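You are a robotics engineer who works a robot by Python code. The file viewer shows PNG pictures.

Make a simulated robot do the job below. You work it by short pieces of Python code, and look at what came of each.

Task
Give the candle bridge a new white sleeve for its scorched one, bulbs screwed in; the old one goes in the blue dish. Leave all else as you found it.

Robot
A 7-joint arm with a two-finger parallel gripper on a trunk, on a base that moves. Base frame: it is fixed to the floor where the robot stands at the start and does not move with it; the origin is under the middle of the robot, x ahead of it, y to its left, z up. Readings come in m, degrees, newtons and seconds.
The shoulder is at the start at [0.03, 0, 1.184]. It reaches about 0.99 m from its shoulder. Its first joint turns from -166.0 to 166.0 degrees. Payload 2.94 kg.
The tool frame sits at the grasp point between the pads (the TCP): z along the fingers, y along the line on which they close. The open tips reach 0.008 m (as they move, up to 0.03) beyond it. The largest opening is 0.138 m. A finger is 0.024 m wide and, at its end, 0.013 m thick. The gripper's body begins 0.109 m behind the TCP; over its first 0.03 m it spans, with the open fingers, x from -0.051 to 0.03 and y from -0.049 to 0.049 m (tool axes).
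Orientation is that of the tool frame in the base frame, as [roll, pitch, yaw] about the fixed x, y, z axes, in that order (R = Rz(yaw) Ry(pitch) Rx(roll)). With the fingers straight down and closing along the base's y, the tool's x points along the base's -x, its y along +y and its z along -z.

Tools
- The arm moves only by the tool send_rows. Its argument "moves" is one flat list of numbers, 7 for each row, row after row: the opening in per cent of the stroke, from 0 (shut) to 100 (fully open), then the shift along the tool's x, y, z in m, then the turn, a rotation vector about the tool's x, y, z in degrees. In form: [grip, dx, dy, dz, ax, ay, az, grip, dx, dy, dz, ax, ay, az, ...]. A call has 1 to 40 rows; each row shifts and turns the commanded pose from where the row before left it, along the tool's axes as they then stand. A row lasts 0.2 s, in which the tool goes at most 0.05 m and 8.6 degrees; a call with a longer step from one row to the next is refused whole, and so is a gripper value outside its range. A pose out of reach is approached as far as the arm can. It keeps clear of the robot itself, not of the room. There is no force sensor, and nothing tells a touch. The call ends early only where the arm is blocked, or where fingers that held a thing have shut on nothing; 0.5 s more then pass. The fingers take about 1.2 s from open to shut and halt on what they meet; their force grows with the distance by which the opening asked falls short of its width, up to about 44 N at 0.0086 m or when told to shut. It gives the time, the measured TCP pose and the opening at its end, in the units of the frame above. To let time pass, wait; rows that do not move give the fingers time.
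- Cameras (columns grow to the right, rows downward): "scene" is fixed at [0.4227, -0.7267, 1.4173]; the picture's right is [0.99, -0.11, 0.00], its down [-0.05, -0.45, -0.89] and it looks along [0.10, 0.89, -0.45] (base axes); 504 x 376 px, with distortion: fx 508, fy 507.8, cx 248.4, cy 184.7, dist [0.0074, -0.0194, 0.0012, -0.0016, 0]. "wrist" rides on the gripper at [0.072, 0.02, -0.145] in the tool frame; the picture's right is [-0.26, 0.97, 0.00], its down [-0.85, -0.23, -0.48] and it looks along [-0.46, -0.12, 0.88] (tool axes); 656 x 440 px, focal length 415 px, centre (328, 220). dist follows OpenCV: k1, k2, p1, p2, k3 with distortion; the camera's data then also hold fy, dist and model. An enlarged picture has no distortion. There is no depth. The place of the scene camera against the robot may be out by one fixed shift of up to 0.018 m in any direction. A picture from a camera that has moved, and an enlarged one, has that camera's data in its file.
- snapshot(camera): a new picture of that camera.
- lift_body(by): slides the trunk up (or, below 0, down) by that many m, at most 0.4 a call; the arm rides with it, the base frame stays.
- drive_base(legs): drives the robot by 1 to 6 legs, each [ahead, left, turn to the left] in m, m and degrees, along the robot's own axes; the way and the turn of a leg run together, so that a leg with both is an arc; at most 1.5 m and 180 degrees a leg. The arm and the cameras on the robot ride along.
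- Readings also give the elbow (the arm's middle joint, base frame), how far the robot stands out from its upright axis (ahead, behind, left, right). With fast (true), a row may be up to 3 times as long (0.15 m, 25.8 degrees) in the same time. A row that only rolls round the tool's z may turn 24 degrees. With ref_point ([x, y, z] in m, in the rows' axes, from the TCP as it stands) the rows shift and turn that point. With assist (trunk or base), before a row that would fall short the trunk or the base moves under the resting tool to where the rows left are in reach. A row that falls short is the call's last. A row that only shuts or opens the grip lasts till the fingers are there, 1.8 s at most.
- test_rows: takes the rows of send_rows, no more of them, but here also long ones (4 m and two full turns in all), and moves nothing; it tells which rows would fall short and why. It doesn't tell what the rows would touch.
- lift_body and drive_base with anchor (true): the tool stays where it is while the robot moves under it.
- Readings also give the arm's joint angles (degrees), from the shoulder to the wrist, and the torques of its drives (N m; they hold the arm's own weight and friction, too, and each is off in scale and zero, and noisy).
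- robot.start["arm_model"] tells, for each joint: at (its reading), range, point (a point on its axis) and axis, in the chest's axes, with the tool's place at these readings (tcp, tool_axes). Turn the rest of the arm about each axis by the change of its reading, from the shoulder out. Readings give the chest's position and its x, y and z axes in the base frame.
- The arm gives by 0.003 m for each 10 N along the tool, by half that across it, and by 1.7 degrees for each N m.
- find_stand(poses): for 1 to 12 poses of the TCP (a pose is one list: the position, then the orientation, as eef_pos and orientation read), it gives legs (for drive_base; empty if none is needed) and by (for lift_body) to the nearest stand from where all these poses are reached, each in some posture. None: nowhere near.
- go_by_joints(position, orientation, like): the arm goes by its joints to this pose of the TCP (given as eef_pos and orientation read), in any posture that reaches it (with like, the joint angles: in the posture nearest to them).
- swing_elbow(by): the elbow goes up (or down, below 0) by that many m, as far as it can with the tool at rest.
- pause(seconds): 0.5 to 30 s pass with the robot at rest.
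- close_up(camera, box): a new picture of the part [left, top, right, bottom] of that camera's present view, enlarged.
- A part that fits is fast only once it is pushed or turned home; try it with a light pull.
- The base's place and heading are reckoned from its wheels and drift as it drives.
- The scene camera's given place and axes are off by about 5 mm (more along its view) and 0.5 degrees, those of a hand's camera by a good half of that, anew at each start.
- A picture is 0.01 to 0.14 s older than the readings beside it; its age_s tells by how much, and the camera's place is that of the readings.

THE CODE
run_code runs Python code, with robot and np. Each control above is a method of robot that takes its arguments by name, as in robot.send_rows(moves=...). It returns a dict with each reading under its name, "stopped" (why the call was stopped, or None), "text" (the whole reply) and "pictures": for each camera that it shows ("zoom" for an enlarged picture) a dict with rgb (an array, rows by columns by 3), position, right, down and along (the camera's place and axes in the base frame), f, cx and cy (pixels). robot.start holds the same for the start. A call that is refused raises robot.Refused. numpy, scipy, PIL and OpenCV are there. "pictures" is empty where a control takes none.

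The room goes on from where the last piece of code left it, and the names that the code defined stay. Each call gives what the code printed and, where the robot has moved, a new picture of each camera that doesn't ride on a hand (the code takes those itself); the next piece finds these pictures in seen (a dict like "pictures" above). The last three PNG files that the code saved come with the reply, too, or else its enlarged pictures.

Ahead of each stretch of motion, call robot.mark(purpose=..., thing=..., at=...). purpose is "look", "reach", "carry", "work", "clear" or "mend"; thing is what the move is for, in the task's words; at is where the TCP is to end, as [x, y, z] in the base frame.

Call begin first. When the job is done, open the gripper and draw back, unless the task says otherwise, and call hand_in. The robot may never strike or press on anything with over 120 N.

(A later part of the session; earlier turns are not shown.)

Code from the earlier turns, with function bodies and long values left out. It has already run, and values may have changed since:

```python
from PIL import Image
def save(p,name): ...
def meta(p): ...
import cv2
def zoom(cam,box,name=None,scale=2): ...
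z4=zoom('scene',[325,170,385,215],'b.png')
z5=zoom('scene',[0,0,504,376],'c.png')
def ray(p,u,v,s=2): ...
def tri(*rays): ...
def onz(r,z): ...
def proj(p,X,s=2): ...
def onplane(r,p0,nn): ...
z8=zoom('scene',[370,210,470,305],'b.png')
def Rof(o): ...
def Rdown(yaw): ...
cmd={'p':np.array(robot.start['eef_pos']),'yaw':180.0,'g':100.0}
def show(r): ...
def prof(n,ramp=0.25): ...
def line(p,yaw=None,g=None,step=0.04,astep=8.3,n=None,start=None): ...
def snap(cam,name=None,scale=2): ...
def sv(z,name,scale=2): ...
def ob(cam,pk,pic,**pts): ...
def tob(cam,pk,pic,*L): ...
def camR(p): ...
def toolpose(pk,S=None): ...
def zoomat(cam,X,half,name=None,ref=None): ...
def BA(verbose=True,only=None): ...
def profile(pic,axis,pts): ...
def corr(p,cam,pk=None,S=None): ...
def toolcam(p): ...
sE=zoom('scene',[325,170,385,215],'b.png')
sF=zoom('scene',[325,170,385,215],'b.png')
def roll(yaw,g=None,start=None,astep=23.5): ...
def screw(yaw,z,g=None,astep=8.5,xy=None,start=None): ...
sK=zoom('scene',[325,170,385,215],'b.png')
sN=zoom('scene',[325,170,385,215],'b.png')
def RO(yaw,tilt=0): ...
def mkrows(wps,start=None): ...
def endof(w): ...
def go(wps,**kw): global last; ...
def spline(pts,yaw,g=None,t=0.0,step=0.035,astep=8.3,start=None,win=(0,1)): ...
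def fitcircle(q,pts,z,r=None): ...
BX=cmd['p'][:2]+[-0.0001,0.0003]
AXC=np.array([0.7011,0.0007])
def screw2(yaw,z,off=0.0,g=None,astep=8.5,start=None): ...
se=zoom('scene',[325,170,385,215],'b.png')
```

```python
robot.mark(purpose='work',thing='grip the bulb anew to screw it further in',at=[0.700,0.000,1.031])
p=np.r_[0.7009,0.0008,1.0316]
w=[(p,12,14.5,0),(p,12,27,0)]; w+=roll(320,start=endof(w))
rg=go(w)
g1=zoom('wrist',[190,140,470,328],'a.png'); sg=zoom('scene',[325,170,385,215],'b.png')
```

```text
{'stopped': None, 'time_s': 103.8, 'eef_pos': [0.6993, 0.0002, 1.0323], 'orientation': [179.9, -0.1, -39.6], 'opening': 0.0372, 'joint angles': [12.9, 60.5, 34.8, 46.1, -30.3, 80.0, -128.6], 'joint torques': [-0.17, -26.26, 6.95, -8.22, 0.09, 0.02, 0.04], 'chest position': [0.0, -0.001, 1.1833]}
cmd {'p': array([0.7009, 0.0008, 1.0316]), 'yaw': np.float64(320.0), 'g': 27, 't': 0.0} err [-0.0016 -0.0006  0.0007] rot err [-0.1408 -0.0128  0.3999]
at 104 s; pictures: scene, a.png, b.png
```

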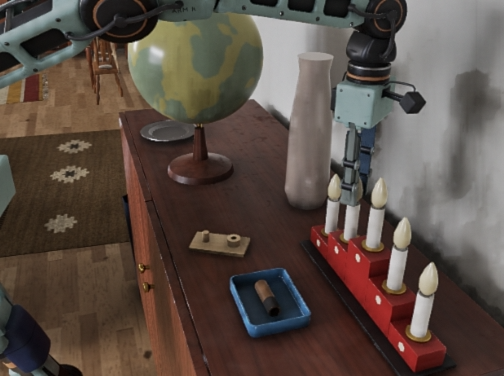

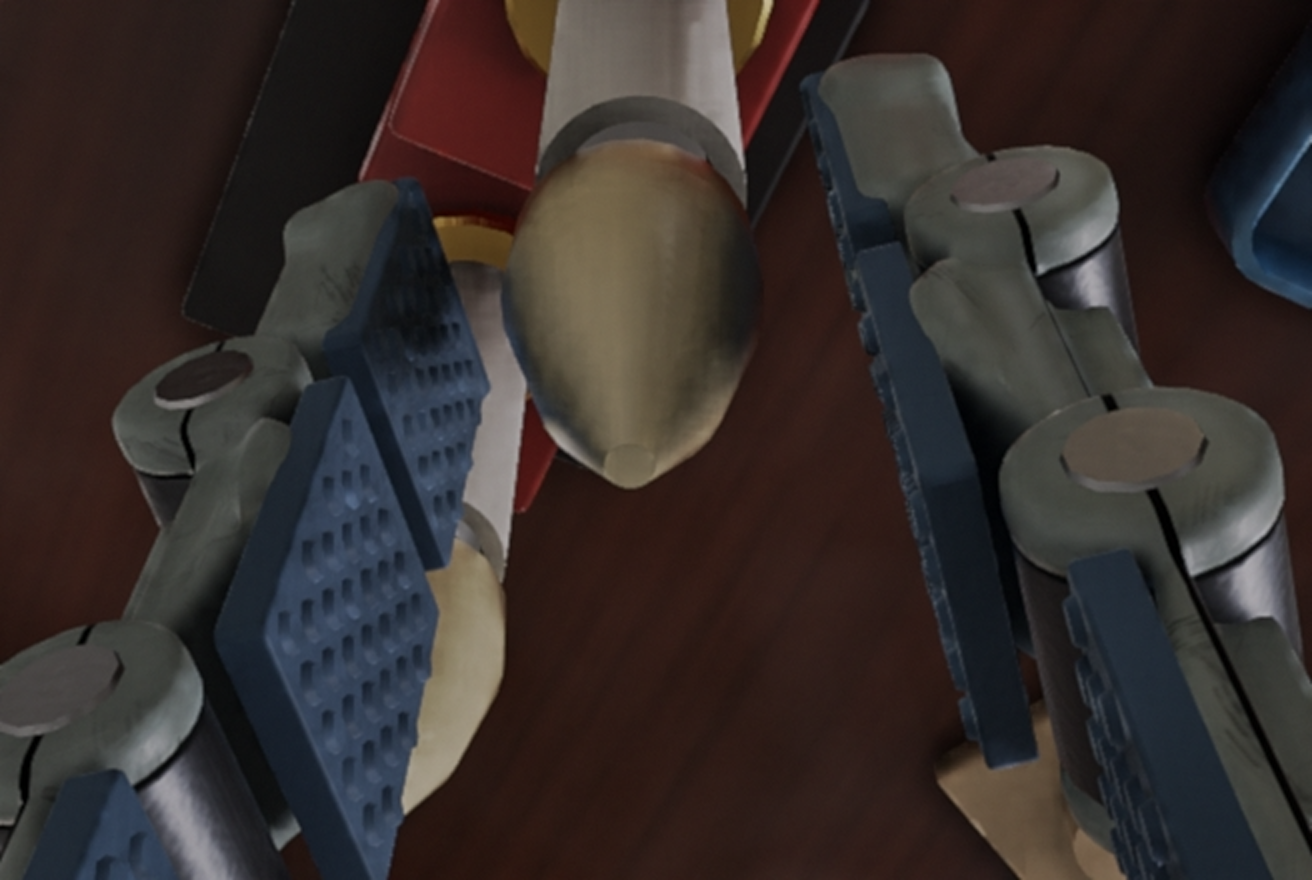

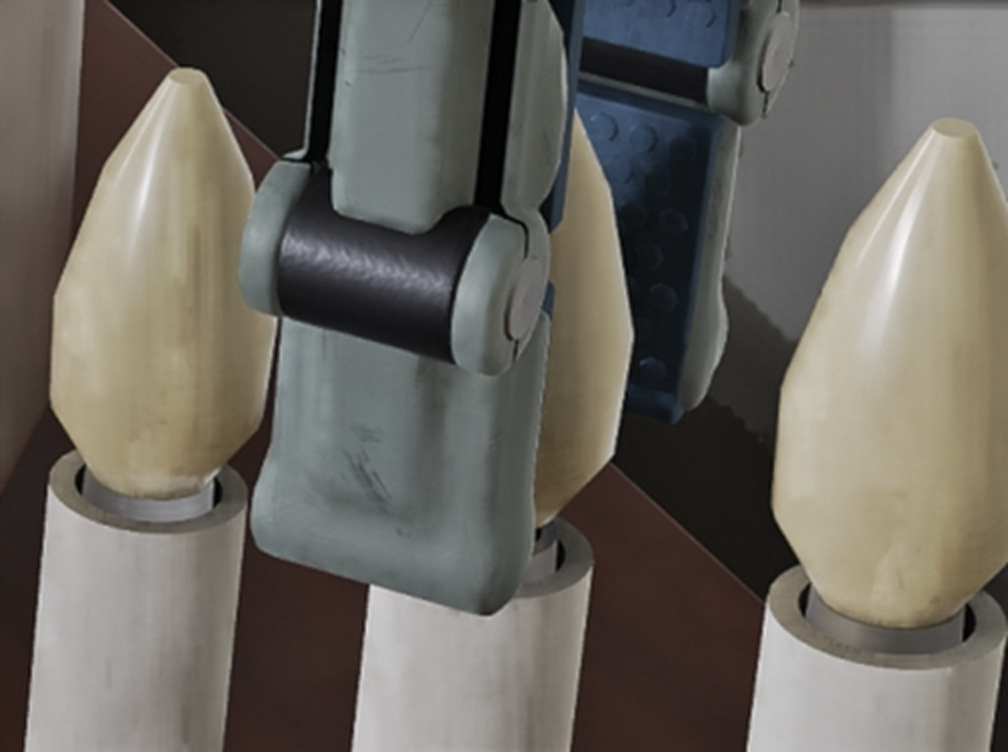

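```python
e=onz(ray(toolcam(g1),629,466),-0.0153); dw=Rdown(320)@e; print(e,dw)
AXC=np.array([0.7011,0.0009])
p=np.r_[cmd['p'][:2]+0.7*dw[:2],1.0314]
robot.mark(purpose='work',thing='screw the bulb in',at=[0.700,0.000,1.030])
w=[(p,320,20,0),(p,320,14.5,0)]; w+=screw2(12,1.0297,0.0,start=endof(w)); print(len(w))
rh=go(w)
h1=zoom('wrist',[190,140,470,328],'a.png'); sh=zoom('scene',[325,170,385,215],'b.png')
```

```text
[ 0.001  -0.0004 -0.0153] [ 0.001  -0.0003  0.0153]
39
{'stopped': None, 'time_s': 112.6, 'eef_pos': [0.7003, -0.0003, 1.0304], 'orientation': [179.9, 0.2, 12.2], 'opening': 0.0231, 'joint angles': [-6.4, 58.4, -16.6, 45.2, 14.2, 78.1, 162.3], 'joint torques': [-0.46, -30.44, -0.95, -12.27, 0.16, -0.25, 0.02], 'chest position': [0.0004, 0.0002, 1.1849]}
cmd {'p': array([0.7011, 0.0009, 1.0297]), 'yaw': 12.0, 'g': 14.5, 't': 0} err [-0.0008 -0.0012  0.0007] rot err [-0.1397  0.1746  0.2002]
at 113 s; pictures: scene, a.png, b.png
```

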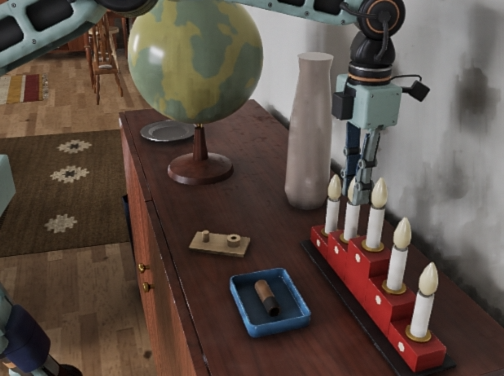

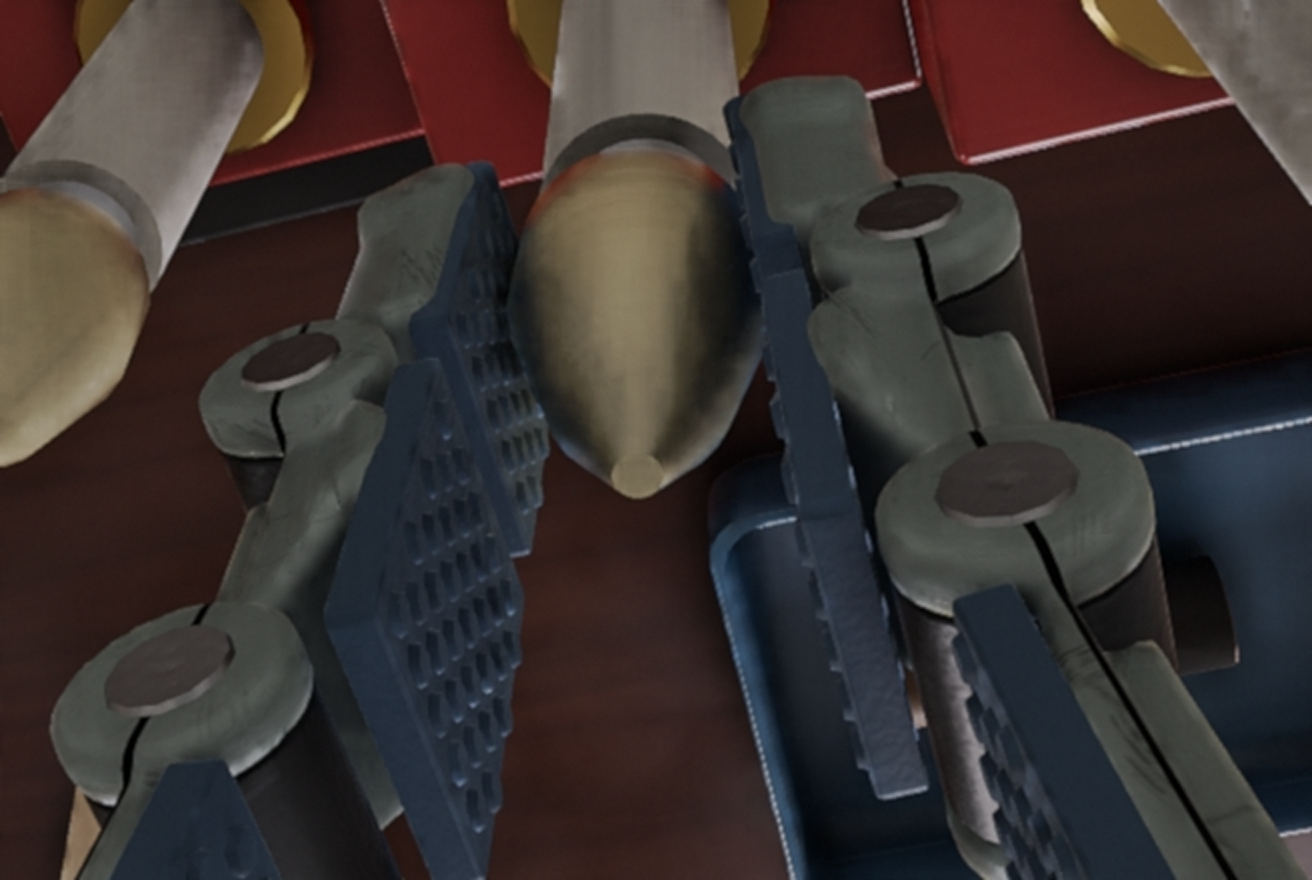

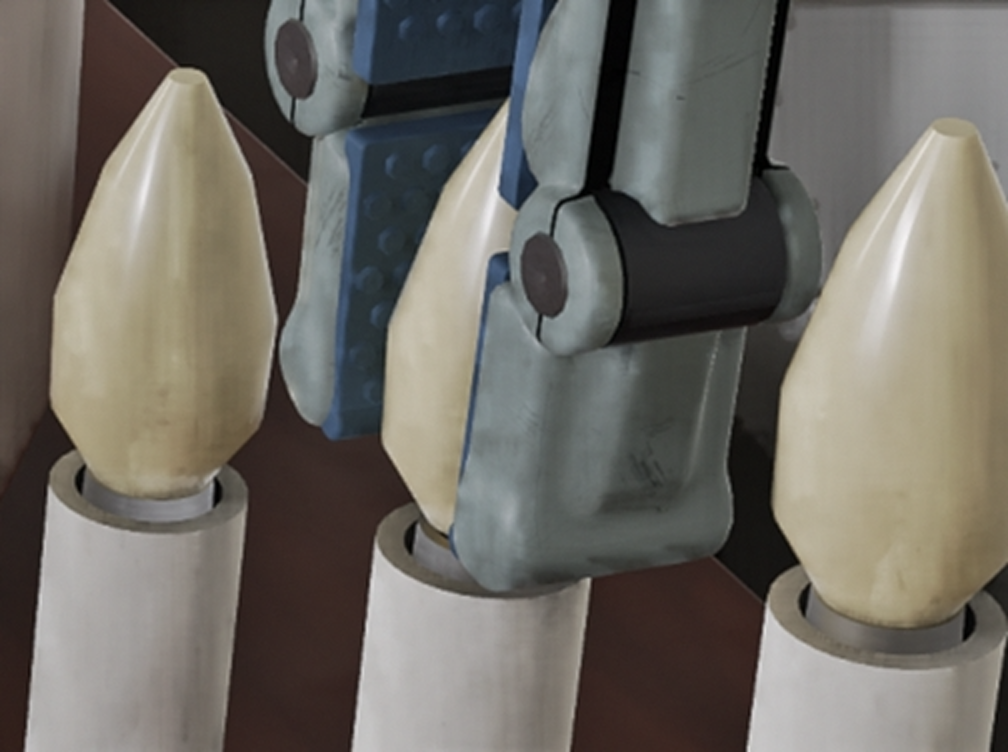

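```python
robot.mark(purpose='work',thing='grip the bulb anew to screw it home',at=[0.700,0.000,1.030])
p=np.r_[0.7011,0.0007,1.0295]
w=[(p,12,14.5,0),(p,12,27,0)]; w+=roll(325,start=endof(w))
ri=go(w)
i1=zoom('wrist',[190,140,470,328],'a.png'); si=zoom('scene',[325,170,385,215],'b.png')
```

```text
{'stopped': None, 'time_s': 116.6, 'eef_pos': [0.7004, 0.0002, 1.0316], 'orientation': [179.9, -0.1, -34.6], 'opening': 0.0371, 'joint angles': [13.0, 60.6, 35.0, 46.3, -30.6, 79.8, -133.6], 'joint torques': [0.22, -26.03, 7.42, -7.55, 0.07, -0.08, 0.02], 'chest position': [-0.0, 0.0003, 1.1852]}
cmd {'p': array([0.7011, 0.0007, 1.0295]), 'yaw': np.float64(325.0), 'g': 27, 't': 0.0} err [-0.0007 -0.0005  0.0021] rot err [-0.1392 -0.025   0.3999]
at 117 s; pictures: scene, a.png, b.png
```

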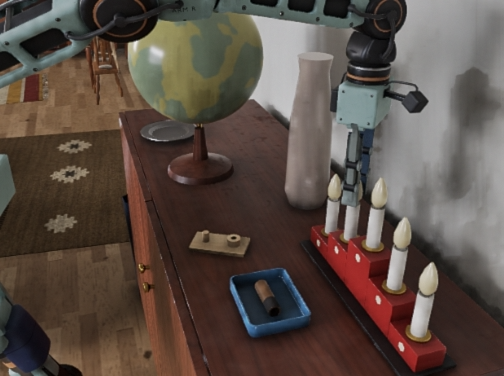

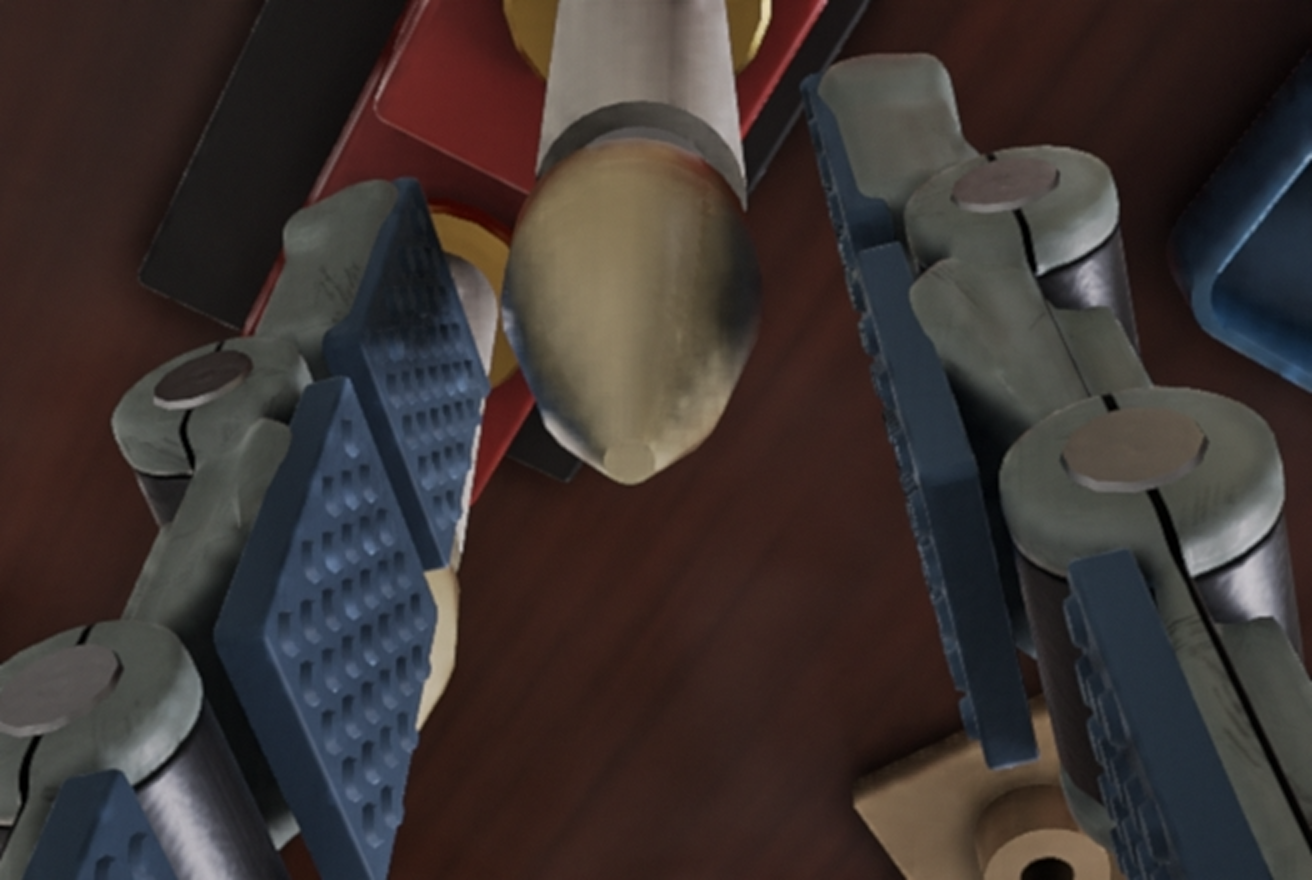

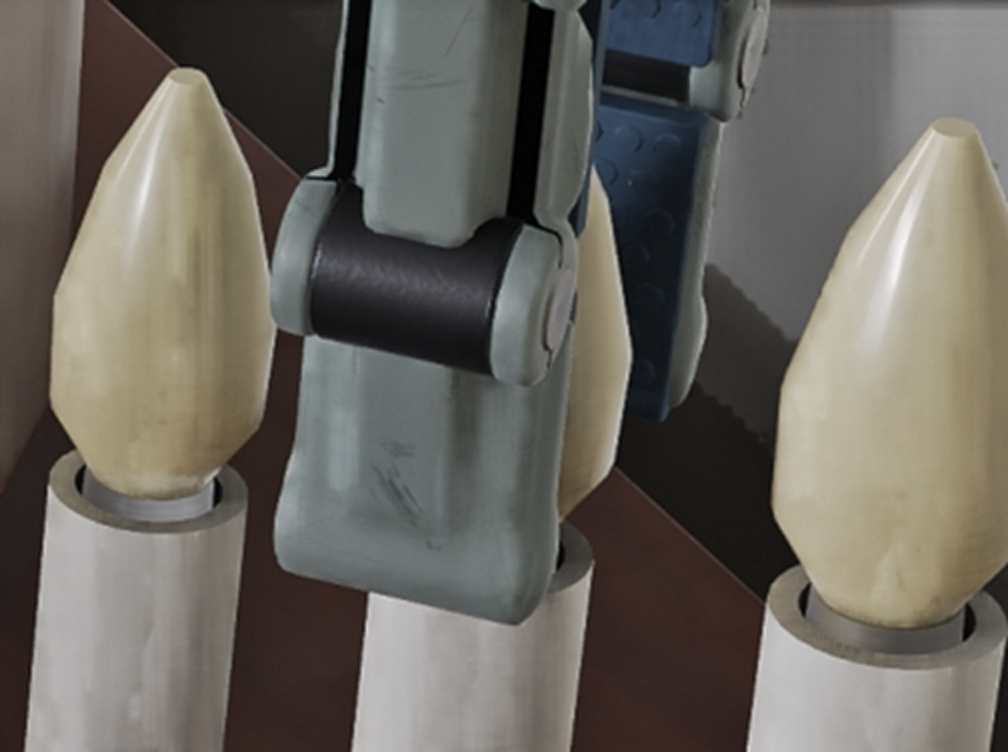

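```python
e=onz(ray(toolcam(i1),629,463),-0.0148); dw=Rdown(325)@e; print(e,dw)
AXC=np.array([0.7011,0.0008])
p=np.r_[cmd['p'][:2]+0.6*dw[:2],1.0292]
robot.mark(purpose='work',thing='screw the bulb home',at=[0.700,0.000,1.029])
w=[(p,325,20,0),(p,325,14.5,0)]; w+=screw2(88,1.0275,0.0,start=endof(w)); print(len(w))
rj=go(w)
j1=zoom('wrist',[190,140,470,328],'a.png'); sj=zoom('scene',[325,170,385,215],'b.png')
def tipy(s):
    im=np.asarray(s['rgb']).astype(float); a=im[15:60,266:272,2].mean(1); hi=a[:8].mean(); lo=a[-8:].mean()
    k=np.argmin(np.diff(a)); hi=a[k-3]; lo=a[k+4]; m=(hi+lo)/2
    for i in range(k-3,k+4):
        if a[i]>=m>a[i+1]: return 15+i+(a[i]-m)/(a[i]-a[i+1])
for nme,s in(('orig',z4),('58',sE),('236',sF),('576',sK),('744',sN),('794?',se),('now',sj)): print(nme,tipy(s))
```

```text
[ 0.0009 -0.0004 -0.0148] [ 0.001  -0.0002  0.0148]
30
{'stopped': None, 'time_s': 123.7, 'eef_pos': [0.6994, 0.001, 1.0309], 'orientation': [179.9, -0.1, 88.3], 'opening': 0.0227, 'joint angles': [-1.5, 57.3, -3.9, 46.3, 3.5, 76.4, 90.4], 'joint torques': [-0.36, -24.88, 1.31, -7.19, 0.24, 0.24, 0.08], 'chest position': [0.0001, 0.0004, 1.1843]}
cmd {'p': array([0.7011, 0.0008, 1.0275]), 'yaw': 88.0, 'g': 14.5, 't': 0} err [-0.0017  0.0002  0.0034] rot err [ 0.0967 -0.1032  0.2999]
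orig 45.3974358974359
58 43.81545064377683
236 39.38782051282051
576 32.261168384879724
744 28.03303964757709
794? 27.08713692946058
now 44.916666666666664
at 124 s; pictures: scene, a.png, b.png
```

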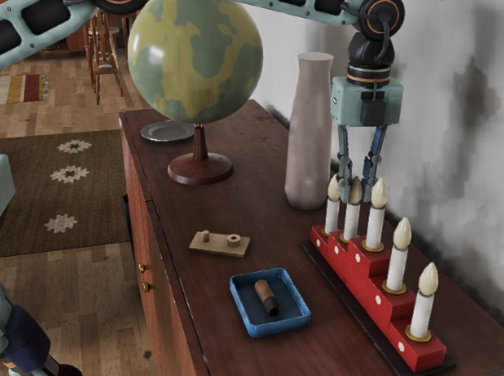

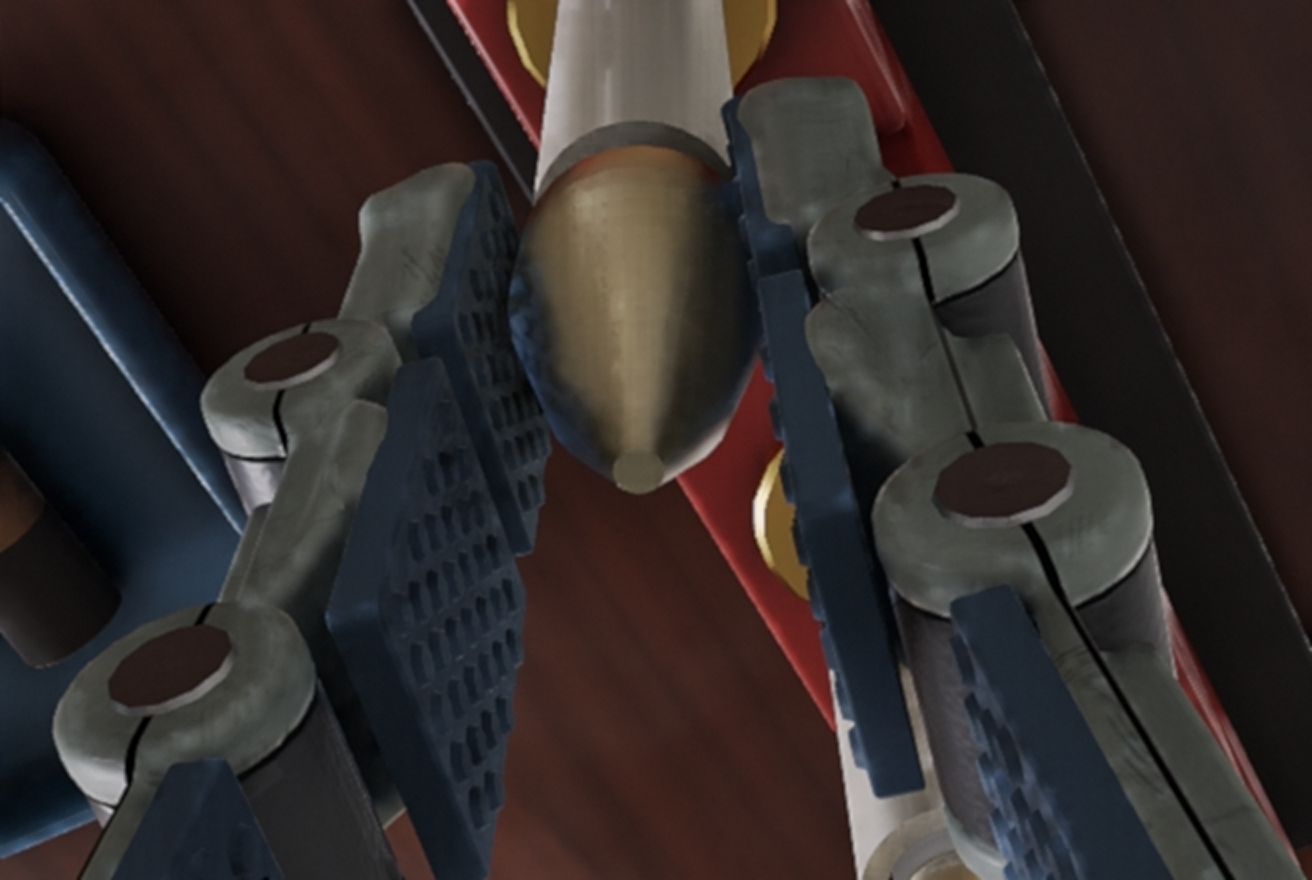

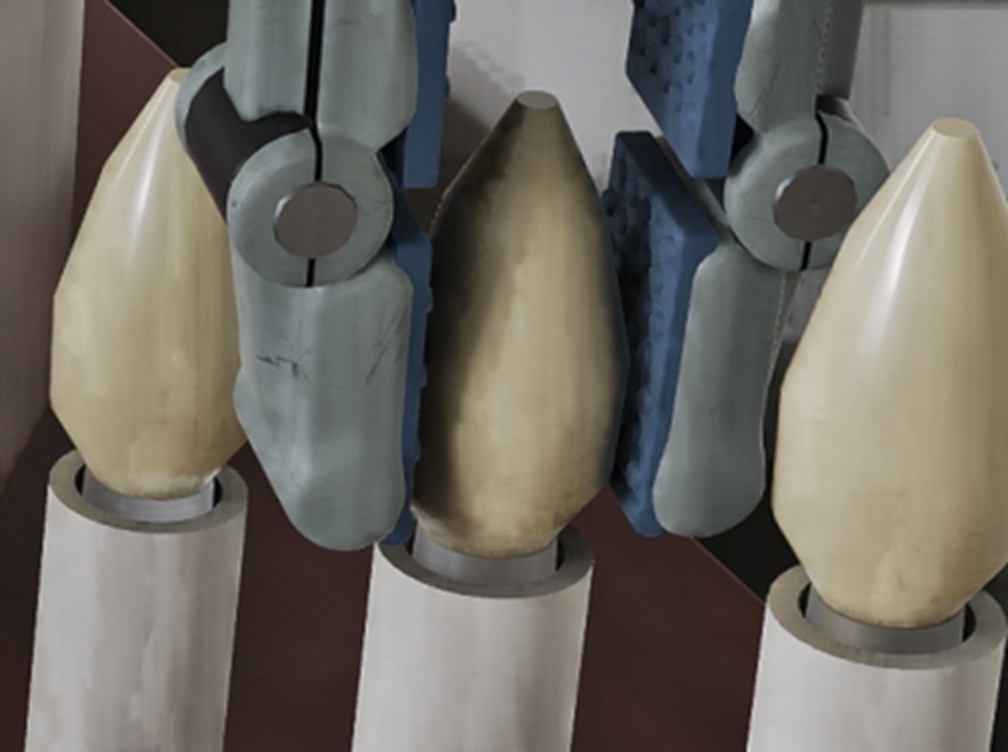

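```python
ref=zoom('scene',[370,210,470,305])
def shift(a,b):
    A=cv2.cvtColor(np.asarray(a['rgb']).astype(np.uint8),cv2.COLOR_RGB2GRAY).astype(np.float32)[190:376,220:350]
    B=cv2.cvtColor(np.asarray(b['rgb']).astype(np.uint8),cv2.COLOR_RGB2GRAY).astype(np.float32)[190:376,220:350]
    return np.array(cv2.phaseCorrelate(A,B)[0])
print('bridge shift since start',shift(z8,ref))
robot.mark(purpose='work',thing='screw the bulb home',at=[0.700,0.000,1.029])
for y in (78,70,62):
    rk=go([(cmd['p'].copy(),(cmd['yaw']+y)/2,14.5,0),(cmd['p'].copy(),y,14.5,0)])
    sk=zoom('scene',[325,170,385,215],'b.png'); sh_=shift(z8,zoom('scene',[370,210,470,305]))
    print('>>',y,'tip',tipy(sk),'j7',rk['joint torques'][6],'bridge',sh_)
    if rk['joint torques'][6]>0.17 or np.abs(sh_).max()>1: break
k1=zoom('wrist',[190,140,470,328],'a.png')
```

```text
bridge shift since start [0.5769 0.0025]
{'stopped': None, 'time_s': 124.5, 'eef_pos': [0.6995, 0.0012, 1.0308], 'orientation': [179.9, -0.1, 78.3], 'opening': 0.0225, 'joint angles': [-2.3, 57.2, -5.7, 46.5, 5.1, 76.2, 99.7], 'joint torques': [-0.32, -24.98, 1.66, -7.44, 0.29, 0.25, 0.07], 'chest position': [0.0001, 0.0004, 1.1843]}
cmd {'p': array([0.7011, 0.0008, 1.0275]), 'yaw': 78, 'g': 14.5, 't': 0} err [-0.0016  0.0004  0.0033] rot err [ 0.0773 -0.1184  0.2999]
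>> 78 tip 45.021028037383175 j7 0.07 bridge [ 0.578  -0.0126]
{'stopped': None, 'time_s': 125.2, 'eef_pos': [0.6996, 0.0012, 1.0306], 'orientation': [179.9, -0.1, 70.6], 'opening': 0.0226, 'joint angles': [-2.8, 57.5, -7.1, 46.1, 6.3, 76.6, 106.9], 'joint torques': [-0.44, -24.76, 1.49, -7.35, 0.25, 0.44, 0.12], 'chest position': [-0.0, 0.0004, 1.1843]}
cmd {'p': array([0.7011, 0.0008, 1.0275]), 'yaw': 70, 'g': 14.5, 't': 0} err [-0.0015  0.0004  0.0031] rot err [ 0.0604 -0.1279  0.5999]
>> 70 tip 45.25784753363229 j7 0.12 bridge [0.589  0.0016]
{'stopped': None, 'time_s': 126.0, 'eef_pos': [0.7008, -0.0, 1.0304], 'orientation': [180.0, -0.2, 62.7], 'opening': 0.0232, 'joint angles': [-3.3, 57.5, -8.5, 46.2, 7.5, 76.6, 114.3], 'joint torques': [0.32, -25.99, 0.53, -8.75, 0.24, 0.09, 0.11], 'chest position': [0.0003, 0.0004, 1.1842]}
cmd {'p': array([0.7011, 0.0008, 1.0275]), 'yaw': 62, 'g': 14.5, 't': 0} err [-0.0003 -0.0008  0.0029] rot err [ 0.1772 -0.0928  0.7   ]
>> 62 tip 45.15829145728643 j7 0.11 bridge [0.5778 0.0009]
at 126 s; pictures: scene, b.png, a.png
```

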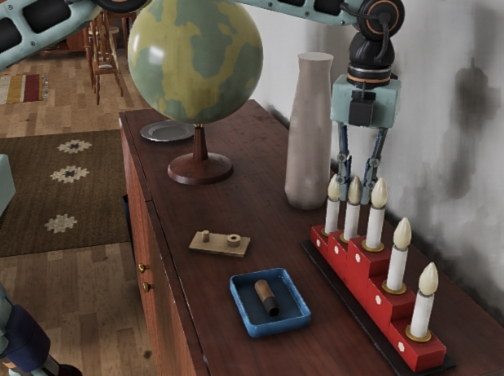

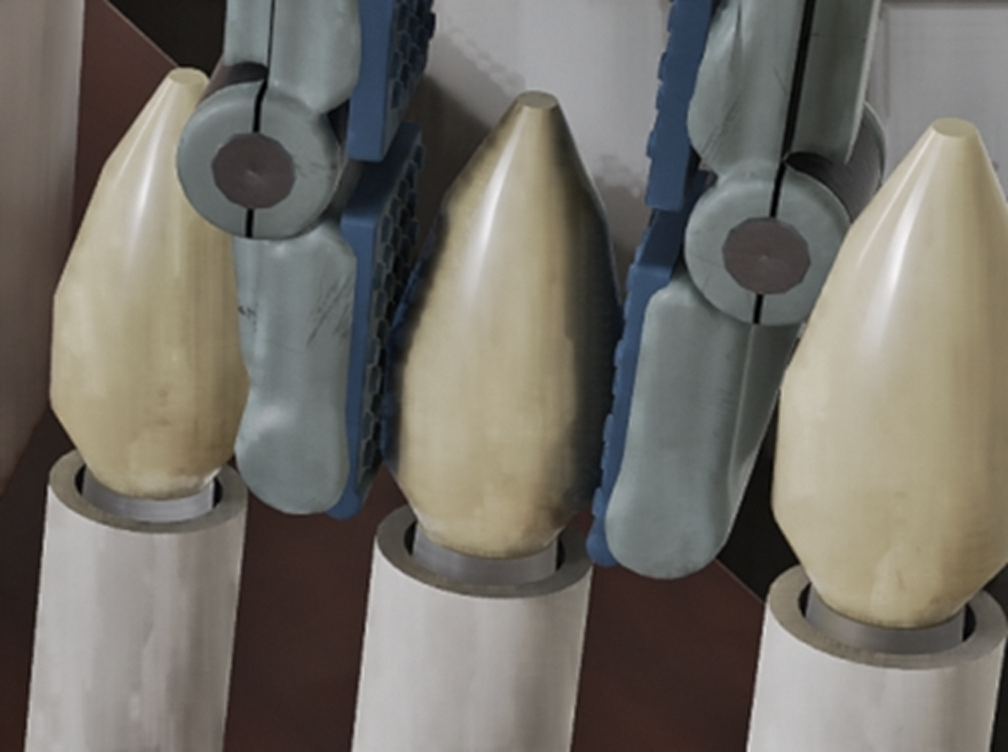

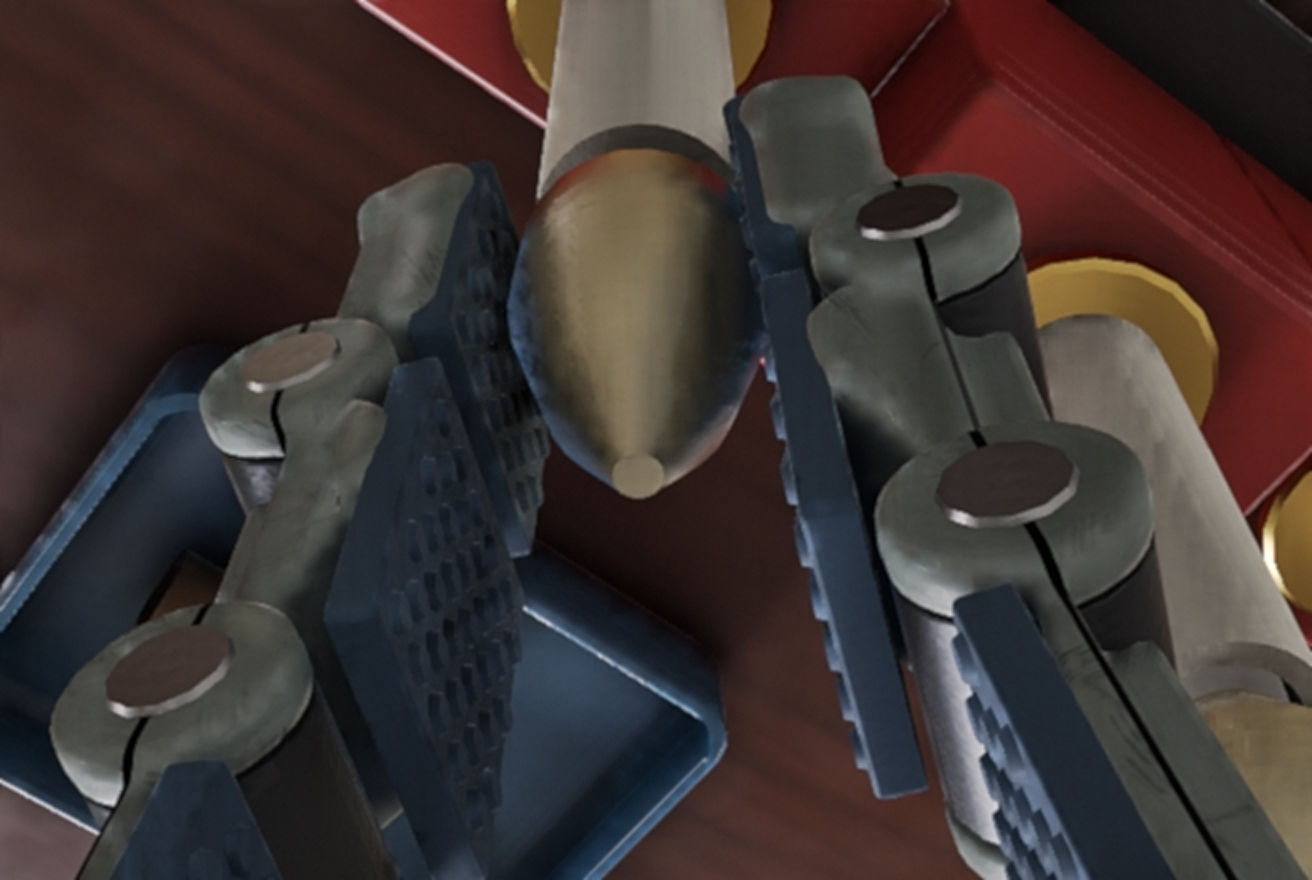

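```python
za=zoom('scene',[338,173,374,207])
robot.mark(purpose='work',thing='check the bulb with a last twist and a light pull',at=[0.700,0.000,1.030])
p=cmd['p'].copy()
rl=go([(p,58,14.5,0),(p+[0,0,0.001],55,14.5,0),(p+[0,0,0.0025],54,14.5,0)])
sl=zoom('scene',[325,170,385,215],'b.png'); zb=zoom('scene',[338,173,374,207]); print(tipy(sl),shift(z8,zoom('scene',[370,210,470,305])))
def enh(z):
    g=cv2.cvtColor(np.asarray(z['rgb']).astype(np.uint8),cv2.COLOR_RGB2GRAY).astype(np.float32)
    return np.clip(128+12*(cv2.GaussianBlur(g,(0,0),1.5)-cv2.GaussianBlur(g,(0,0),7)),0,255).astype(np.uint8)[:,130:340]
Image.fromarray(cv2.resize(np.hstack([enh(za),enh(zb)]),None,fx=2.5,fy=2.5,interpolation=cv2.INTER_CUBIC)).save('a.png')
```

```text
{'stopped': None, 'time_s': 127.6, 'eef_pos': [0.701, 0.0002, 1.0305], 'orientation': [-179.9, -0.2, 54.3], 'opening': 0.0232, 'joint angles': [-3.9, 57.4, -10.0, 46.4, 8.8, 76.7, 122.0], 'joint torques': [-0.21, -32.83, -0.13, -12.71, 0.16, 0.55, 0.08], 'chest position': [0.0003, -0.0006, 1.1837]}
cmd {'p': array([0.7011, 0.0008, 1.03  ]), 'yaw': 54, 'g': 14.5, 't': 0} err [-0.0001 -0.0006  0.0005] rot err [ 0.2207 -0.0361  0.3002]
45.103550295857985 [0.5821 0.0054]
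at 128 s; pictures: scene, b.png, a.png
```

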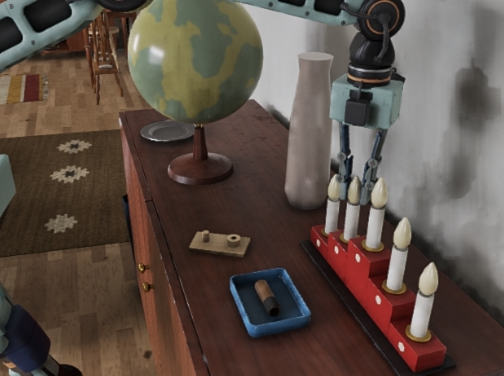

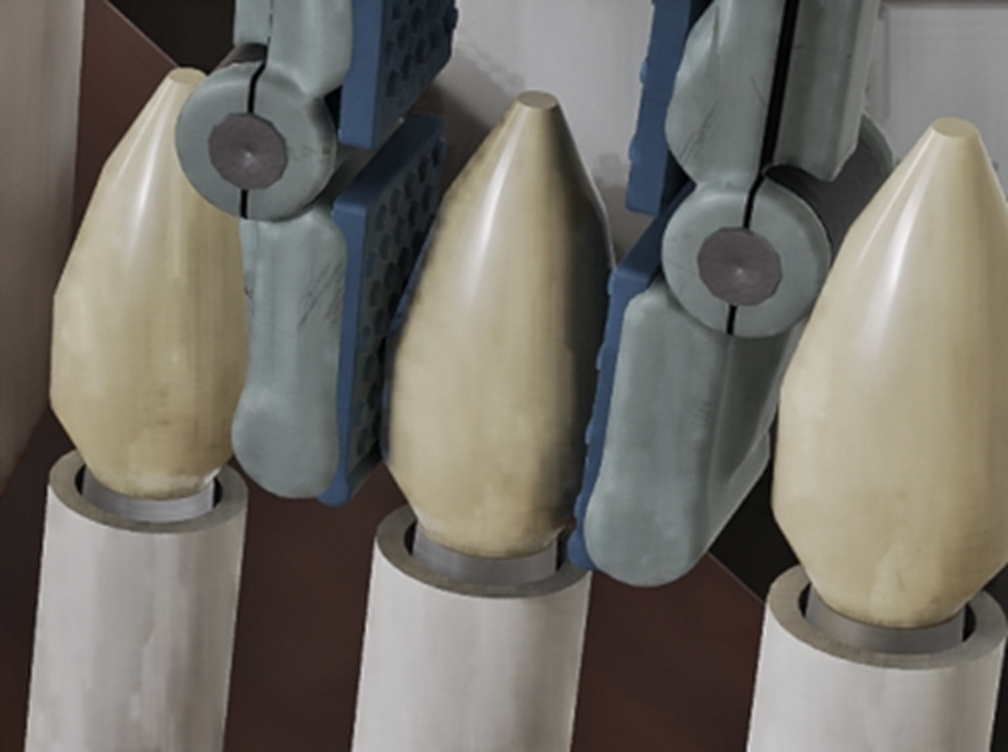

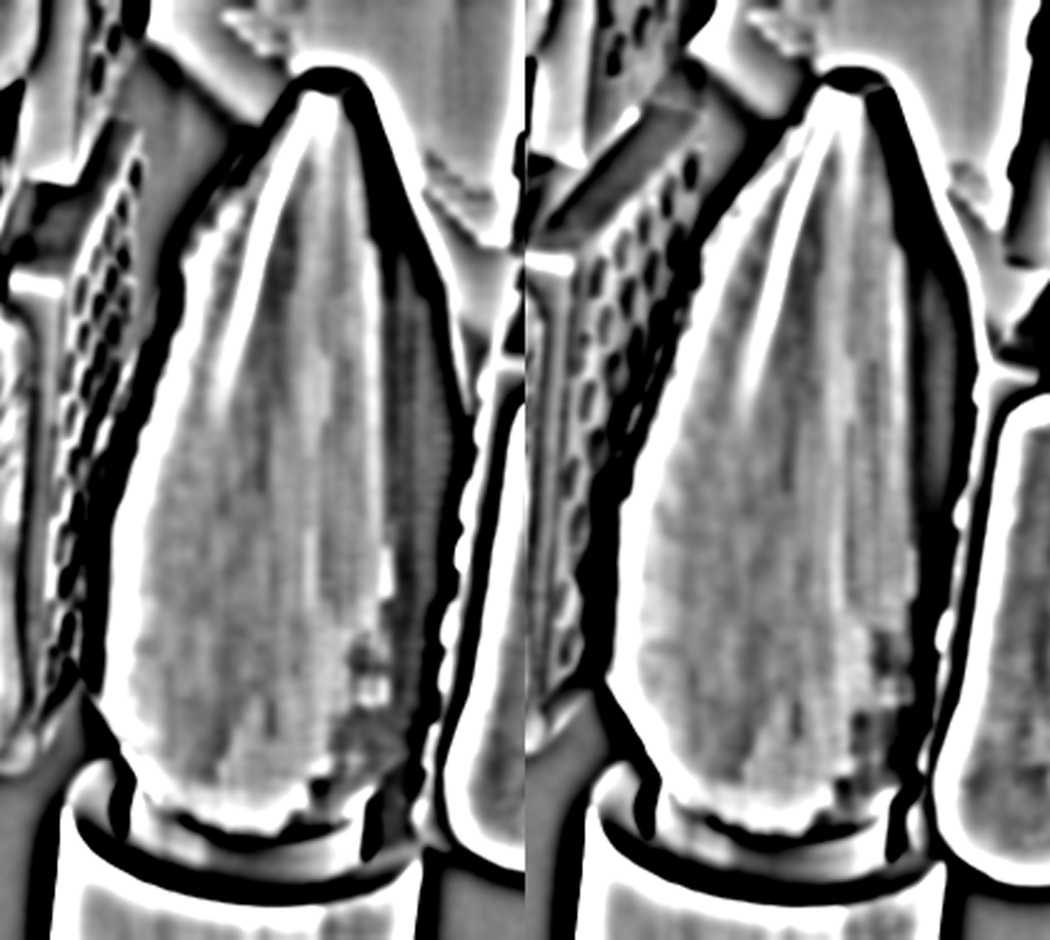

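```python
robot.mark(purpose='clear',thing='candle bridge',at=[0.56,-0.03,1.17])
p=cmd['p']-[0,0,0.0012]
w0=[(p,54,14.5,0),(p,54,29,0)]+[(p+[0,0,z],54,29,0) for z in (0.007,0.022,0.044,0.07)]
w=w0+spline([p+[0,0,0.13],[0.56,-0.03,1.17]],54,29,0,start=endof(w0))[1:]
for x in w: print(x[0])
assert all(np.diff([x[0][2] for x in w])>=0)
rm=go(w)
zf=zoom('scene',[170,160,470,376],'a.png'); zf2=zoom('scene',[310,168,420,250],'b.png'); zf3=zoom('scene',[325,170,385,215]); print('tip now/orig',tipy(zf3),tipy(z4))
zf5=zoom('scene',[0,0,504,376])
df=np.abs(np.asarray(zf5['rgb']).astype(int)-np.asarray(z5['rgb']).astype(int)); Image.fromarray(cv2.resize(np.clip(df*3,0,255).astype(np.uint8),None,fx=2,fy=2)).save('c.png')
```

```text
[0.7011 0.0008 1.0288]
[0.7011 0.0008 1.0288]
[0.7011 0.0008 1.0358]
[0.7011 0.0008 1.0508]
[0.7011 0.0008 1.0728]
[0.7011 0.0008 1.0988]
[ 0.6829 -0.0032  1.1356]
[ 0.6577 -0.0087  1.1503]
[ 0.63   -0.0147  1.1594]
[ 0.6015 -0.0209  1.1652]
[ 0.5726 -0.0272  1.1689]
[ 0.56 -0.03  1.17]
{'stopped': None, 'time_s': 131.2, 'eef_pos': [0.5586, -0.0309, 1.1716], 'orientation': [-179.9, -0.2, 54.3], 'opening': 0.0401, 'joint angles': [-4.0, 25.1, -10.7, 79.4, 4.8, 75.9, 118.7], 'joint torques': [0.37, -18.61, 1.1, -8.92, 0.15, 0.03, -0.06], 'chest position': [0.0007, -0.0002, 1.1837]}
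cmd {'p': array([ 0.56, -0.03,  1.17]), 'yaw': 54.0, 'g': 29, 't': 0.0} err [-0.0014 -0.0009  0.0016] rot err [ 0.2207 -0.0361  0.3002]
tip now/orig 45.16304347826087 45.3974358974359
at 131 s; pictures: scene, a.png, b.png, c.png
```

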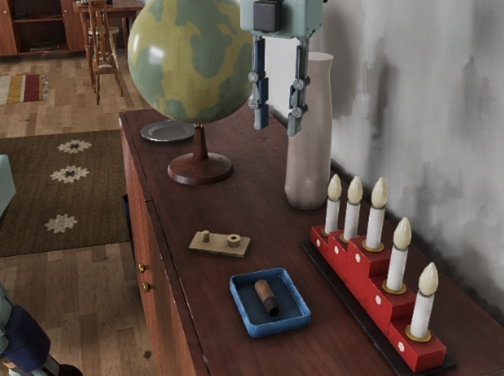

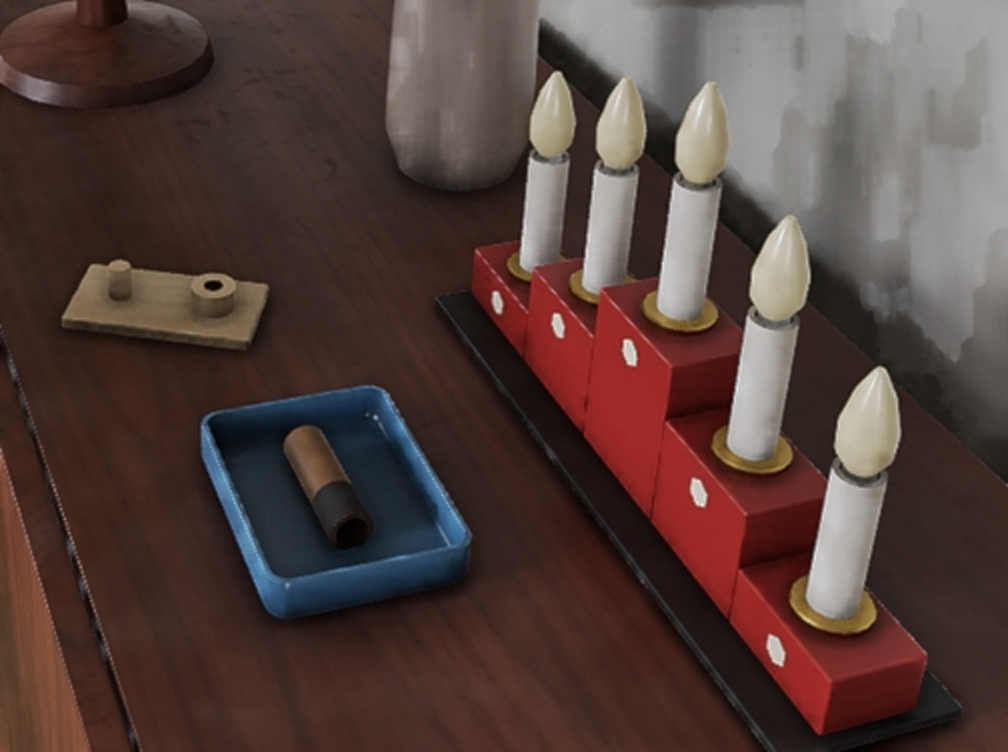

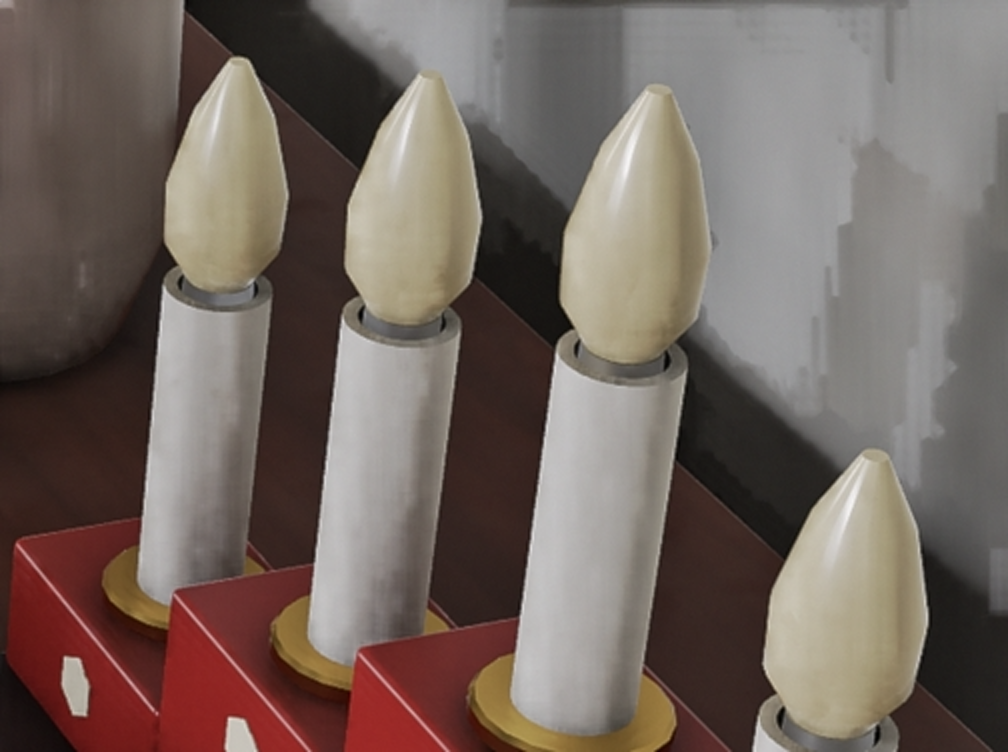

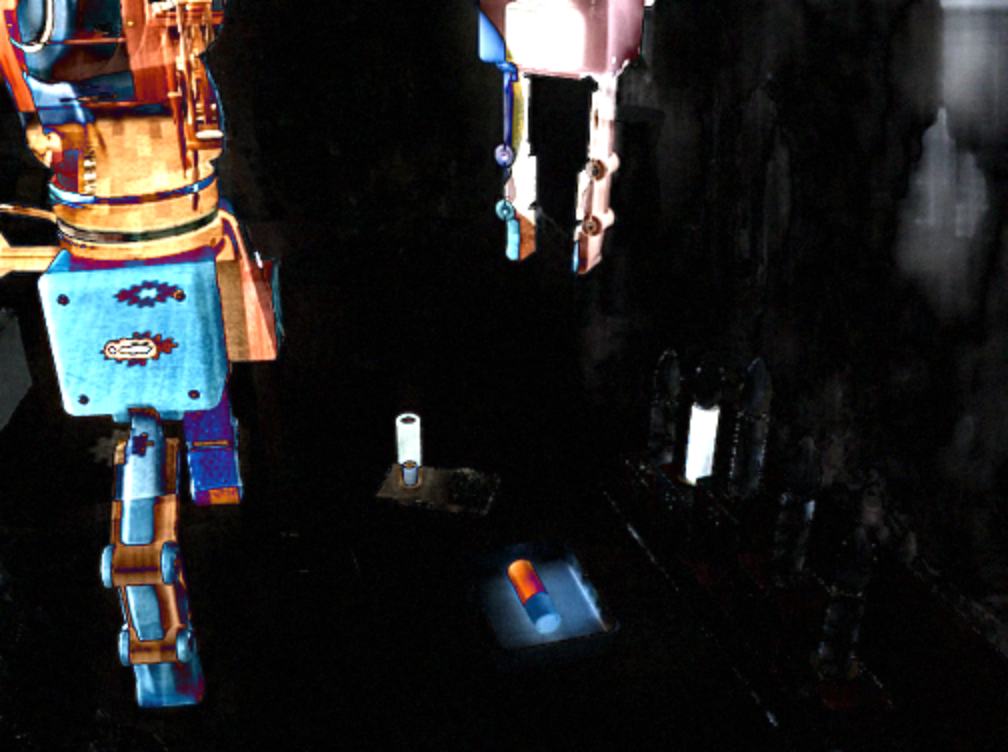

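Request:
hand_in()

```text
Handed in.
```

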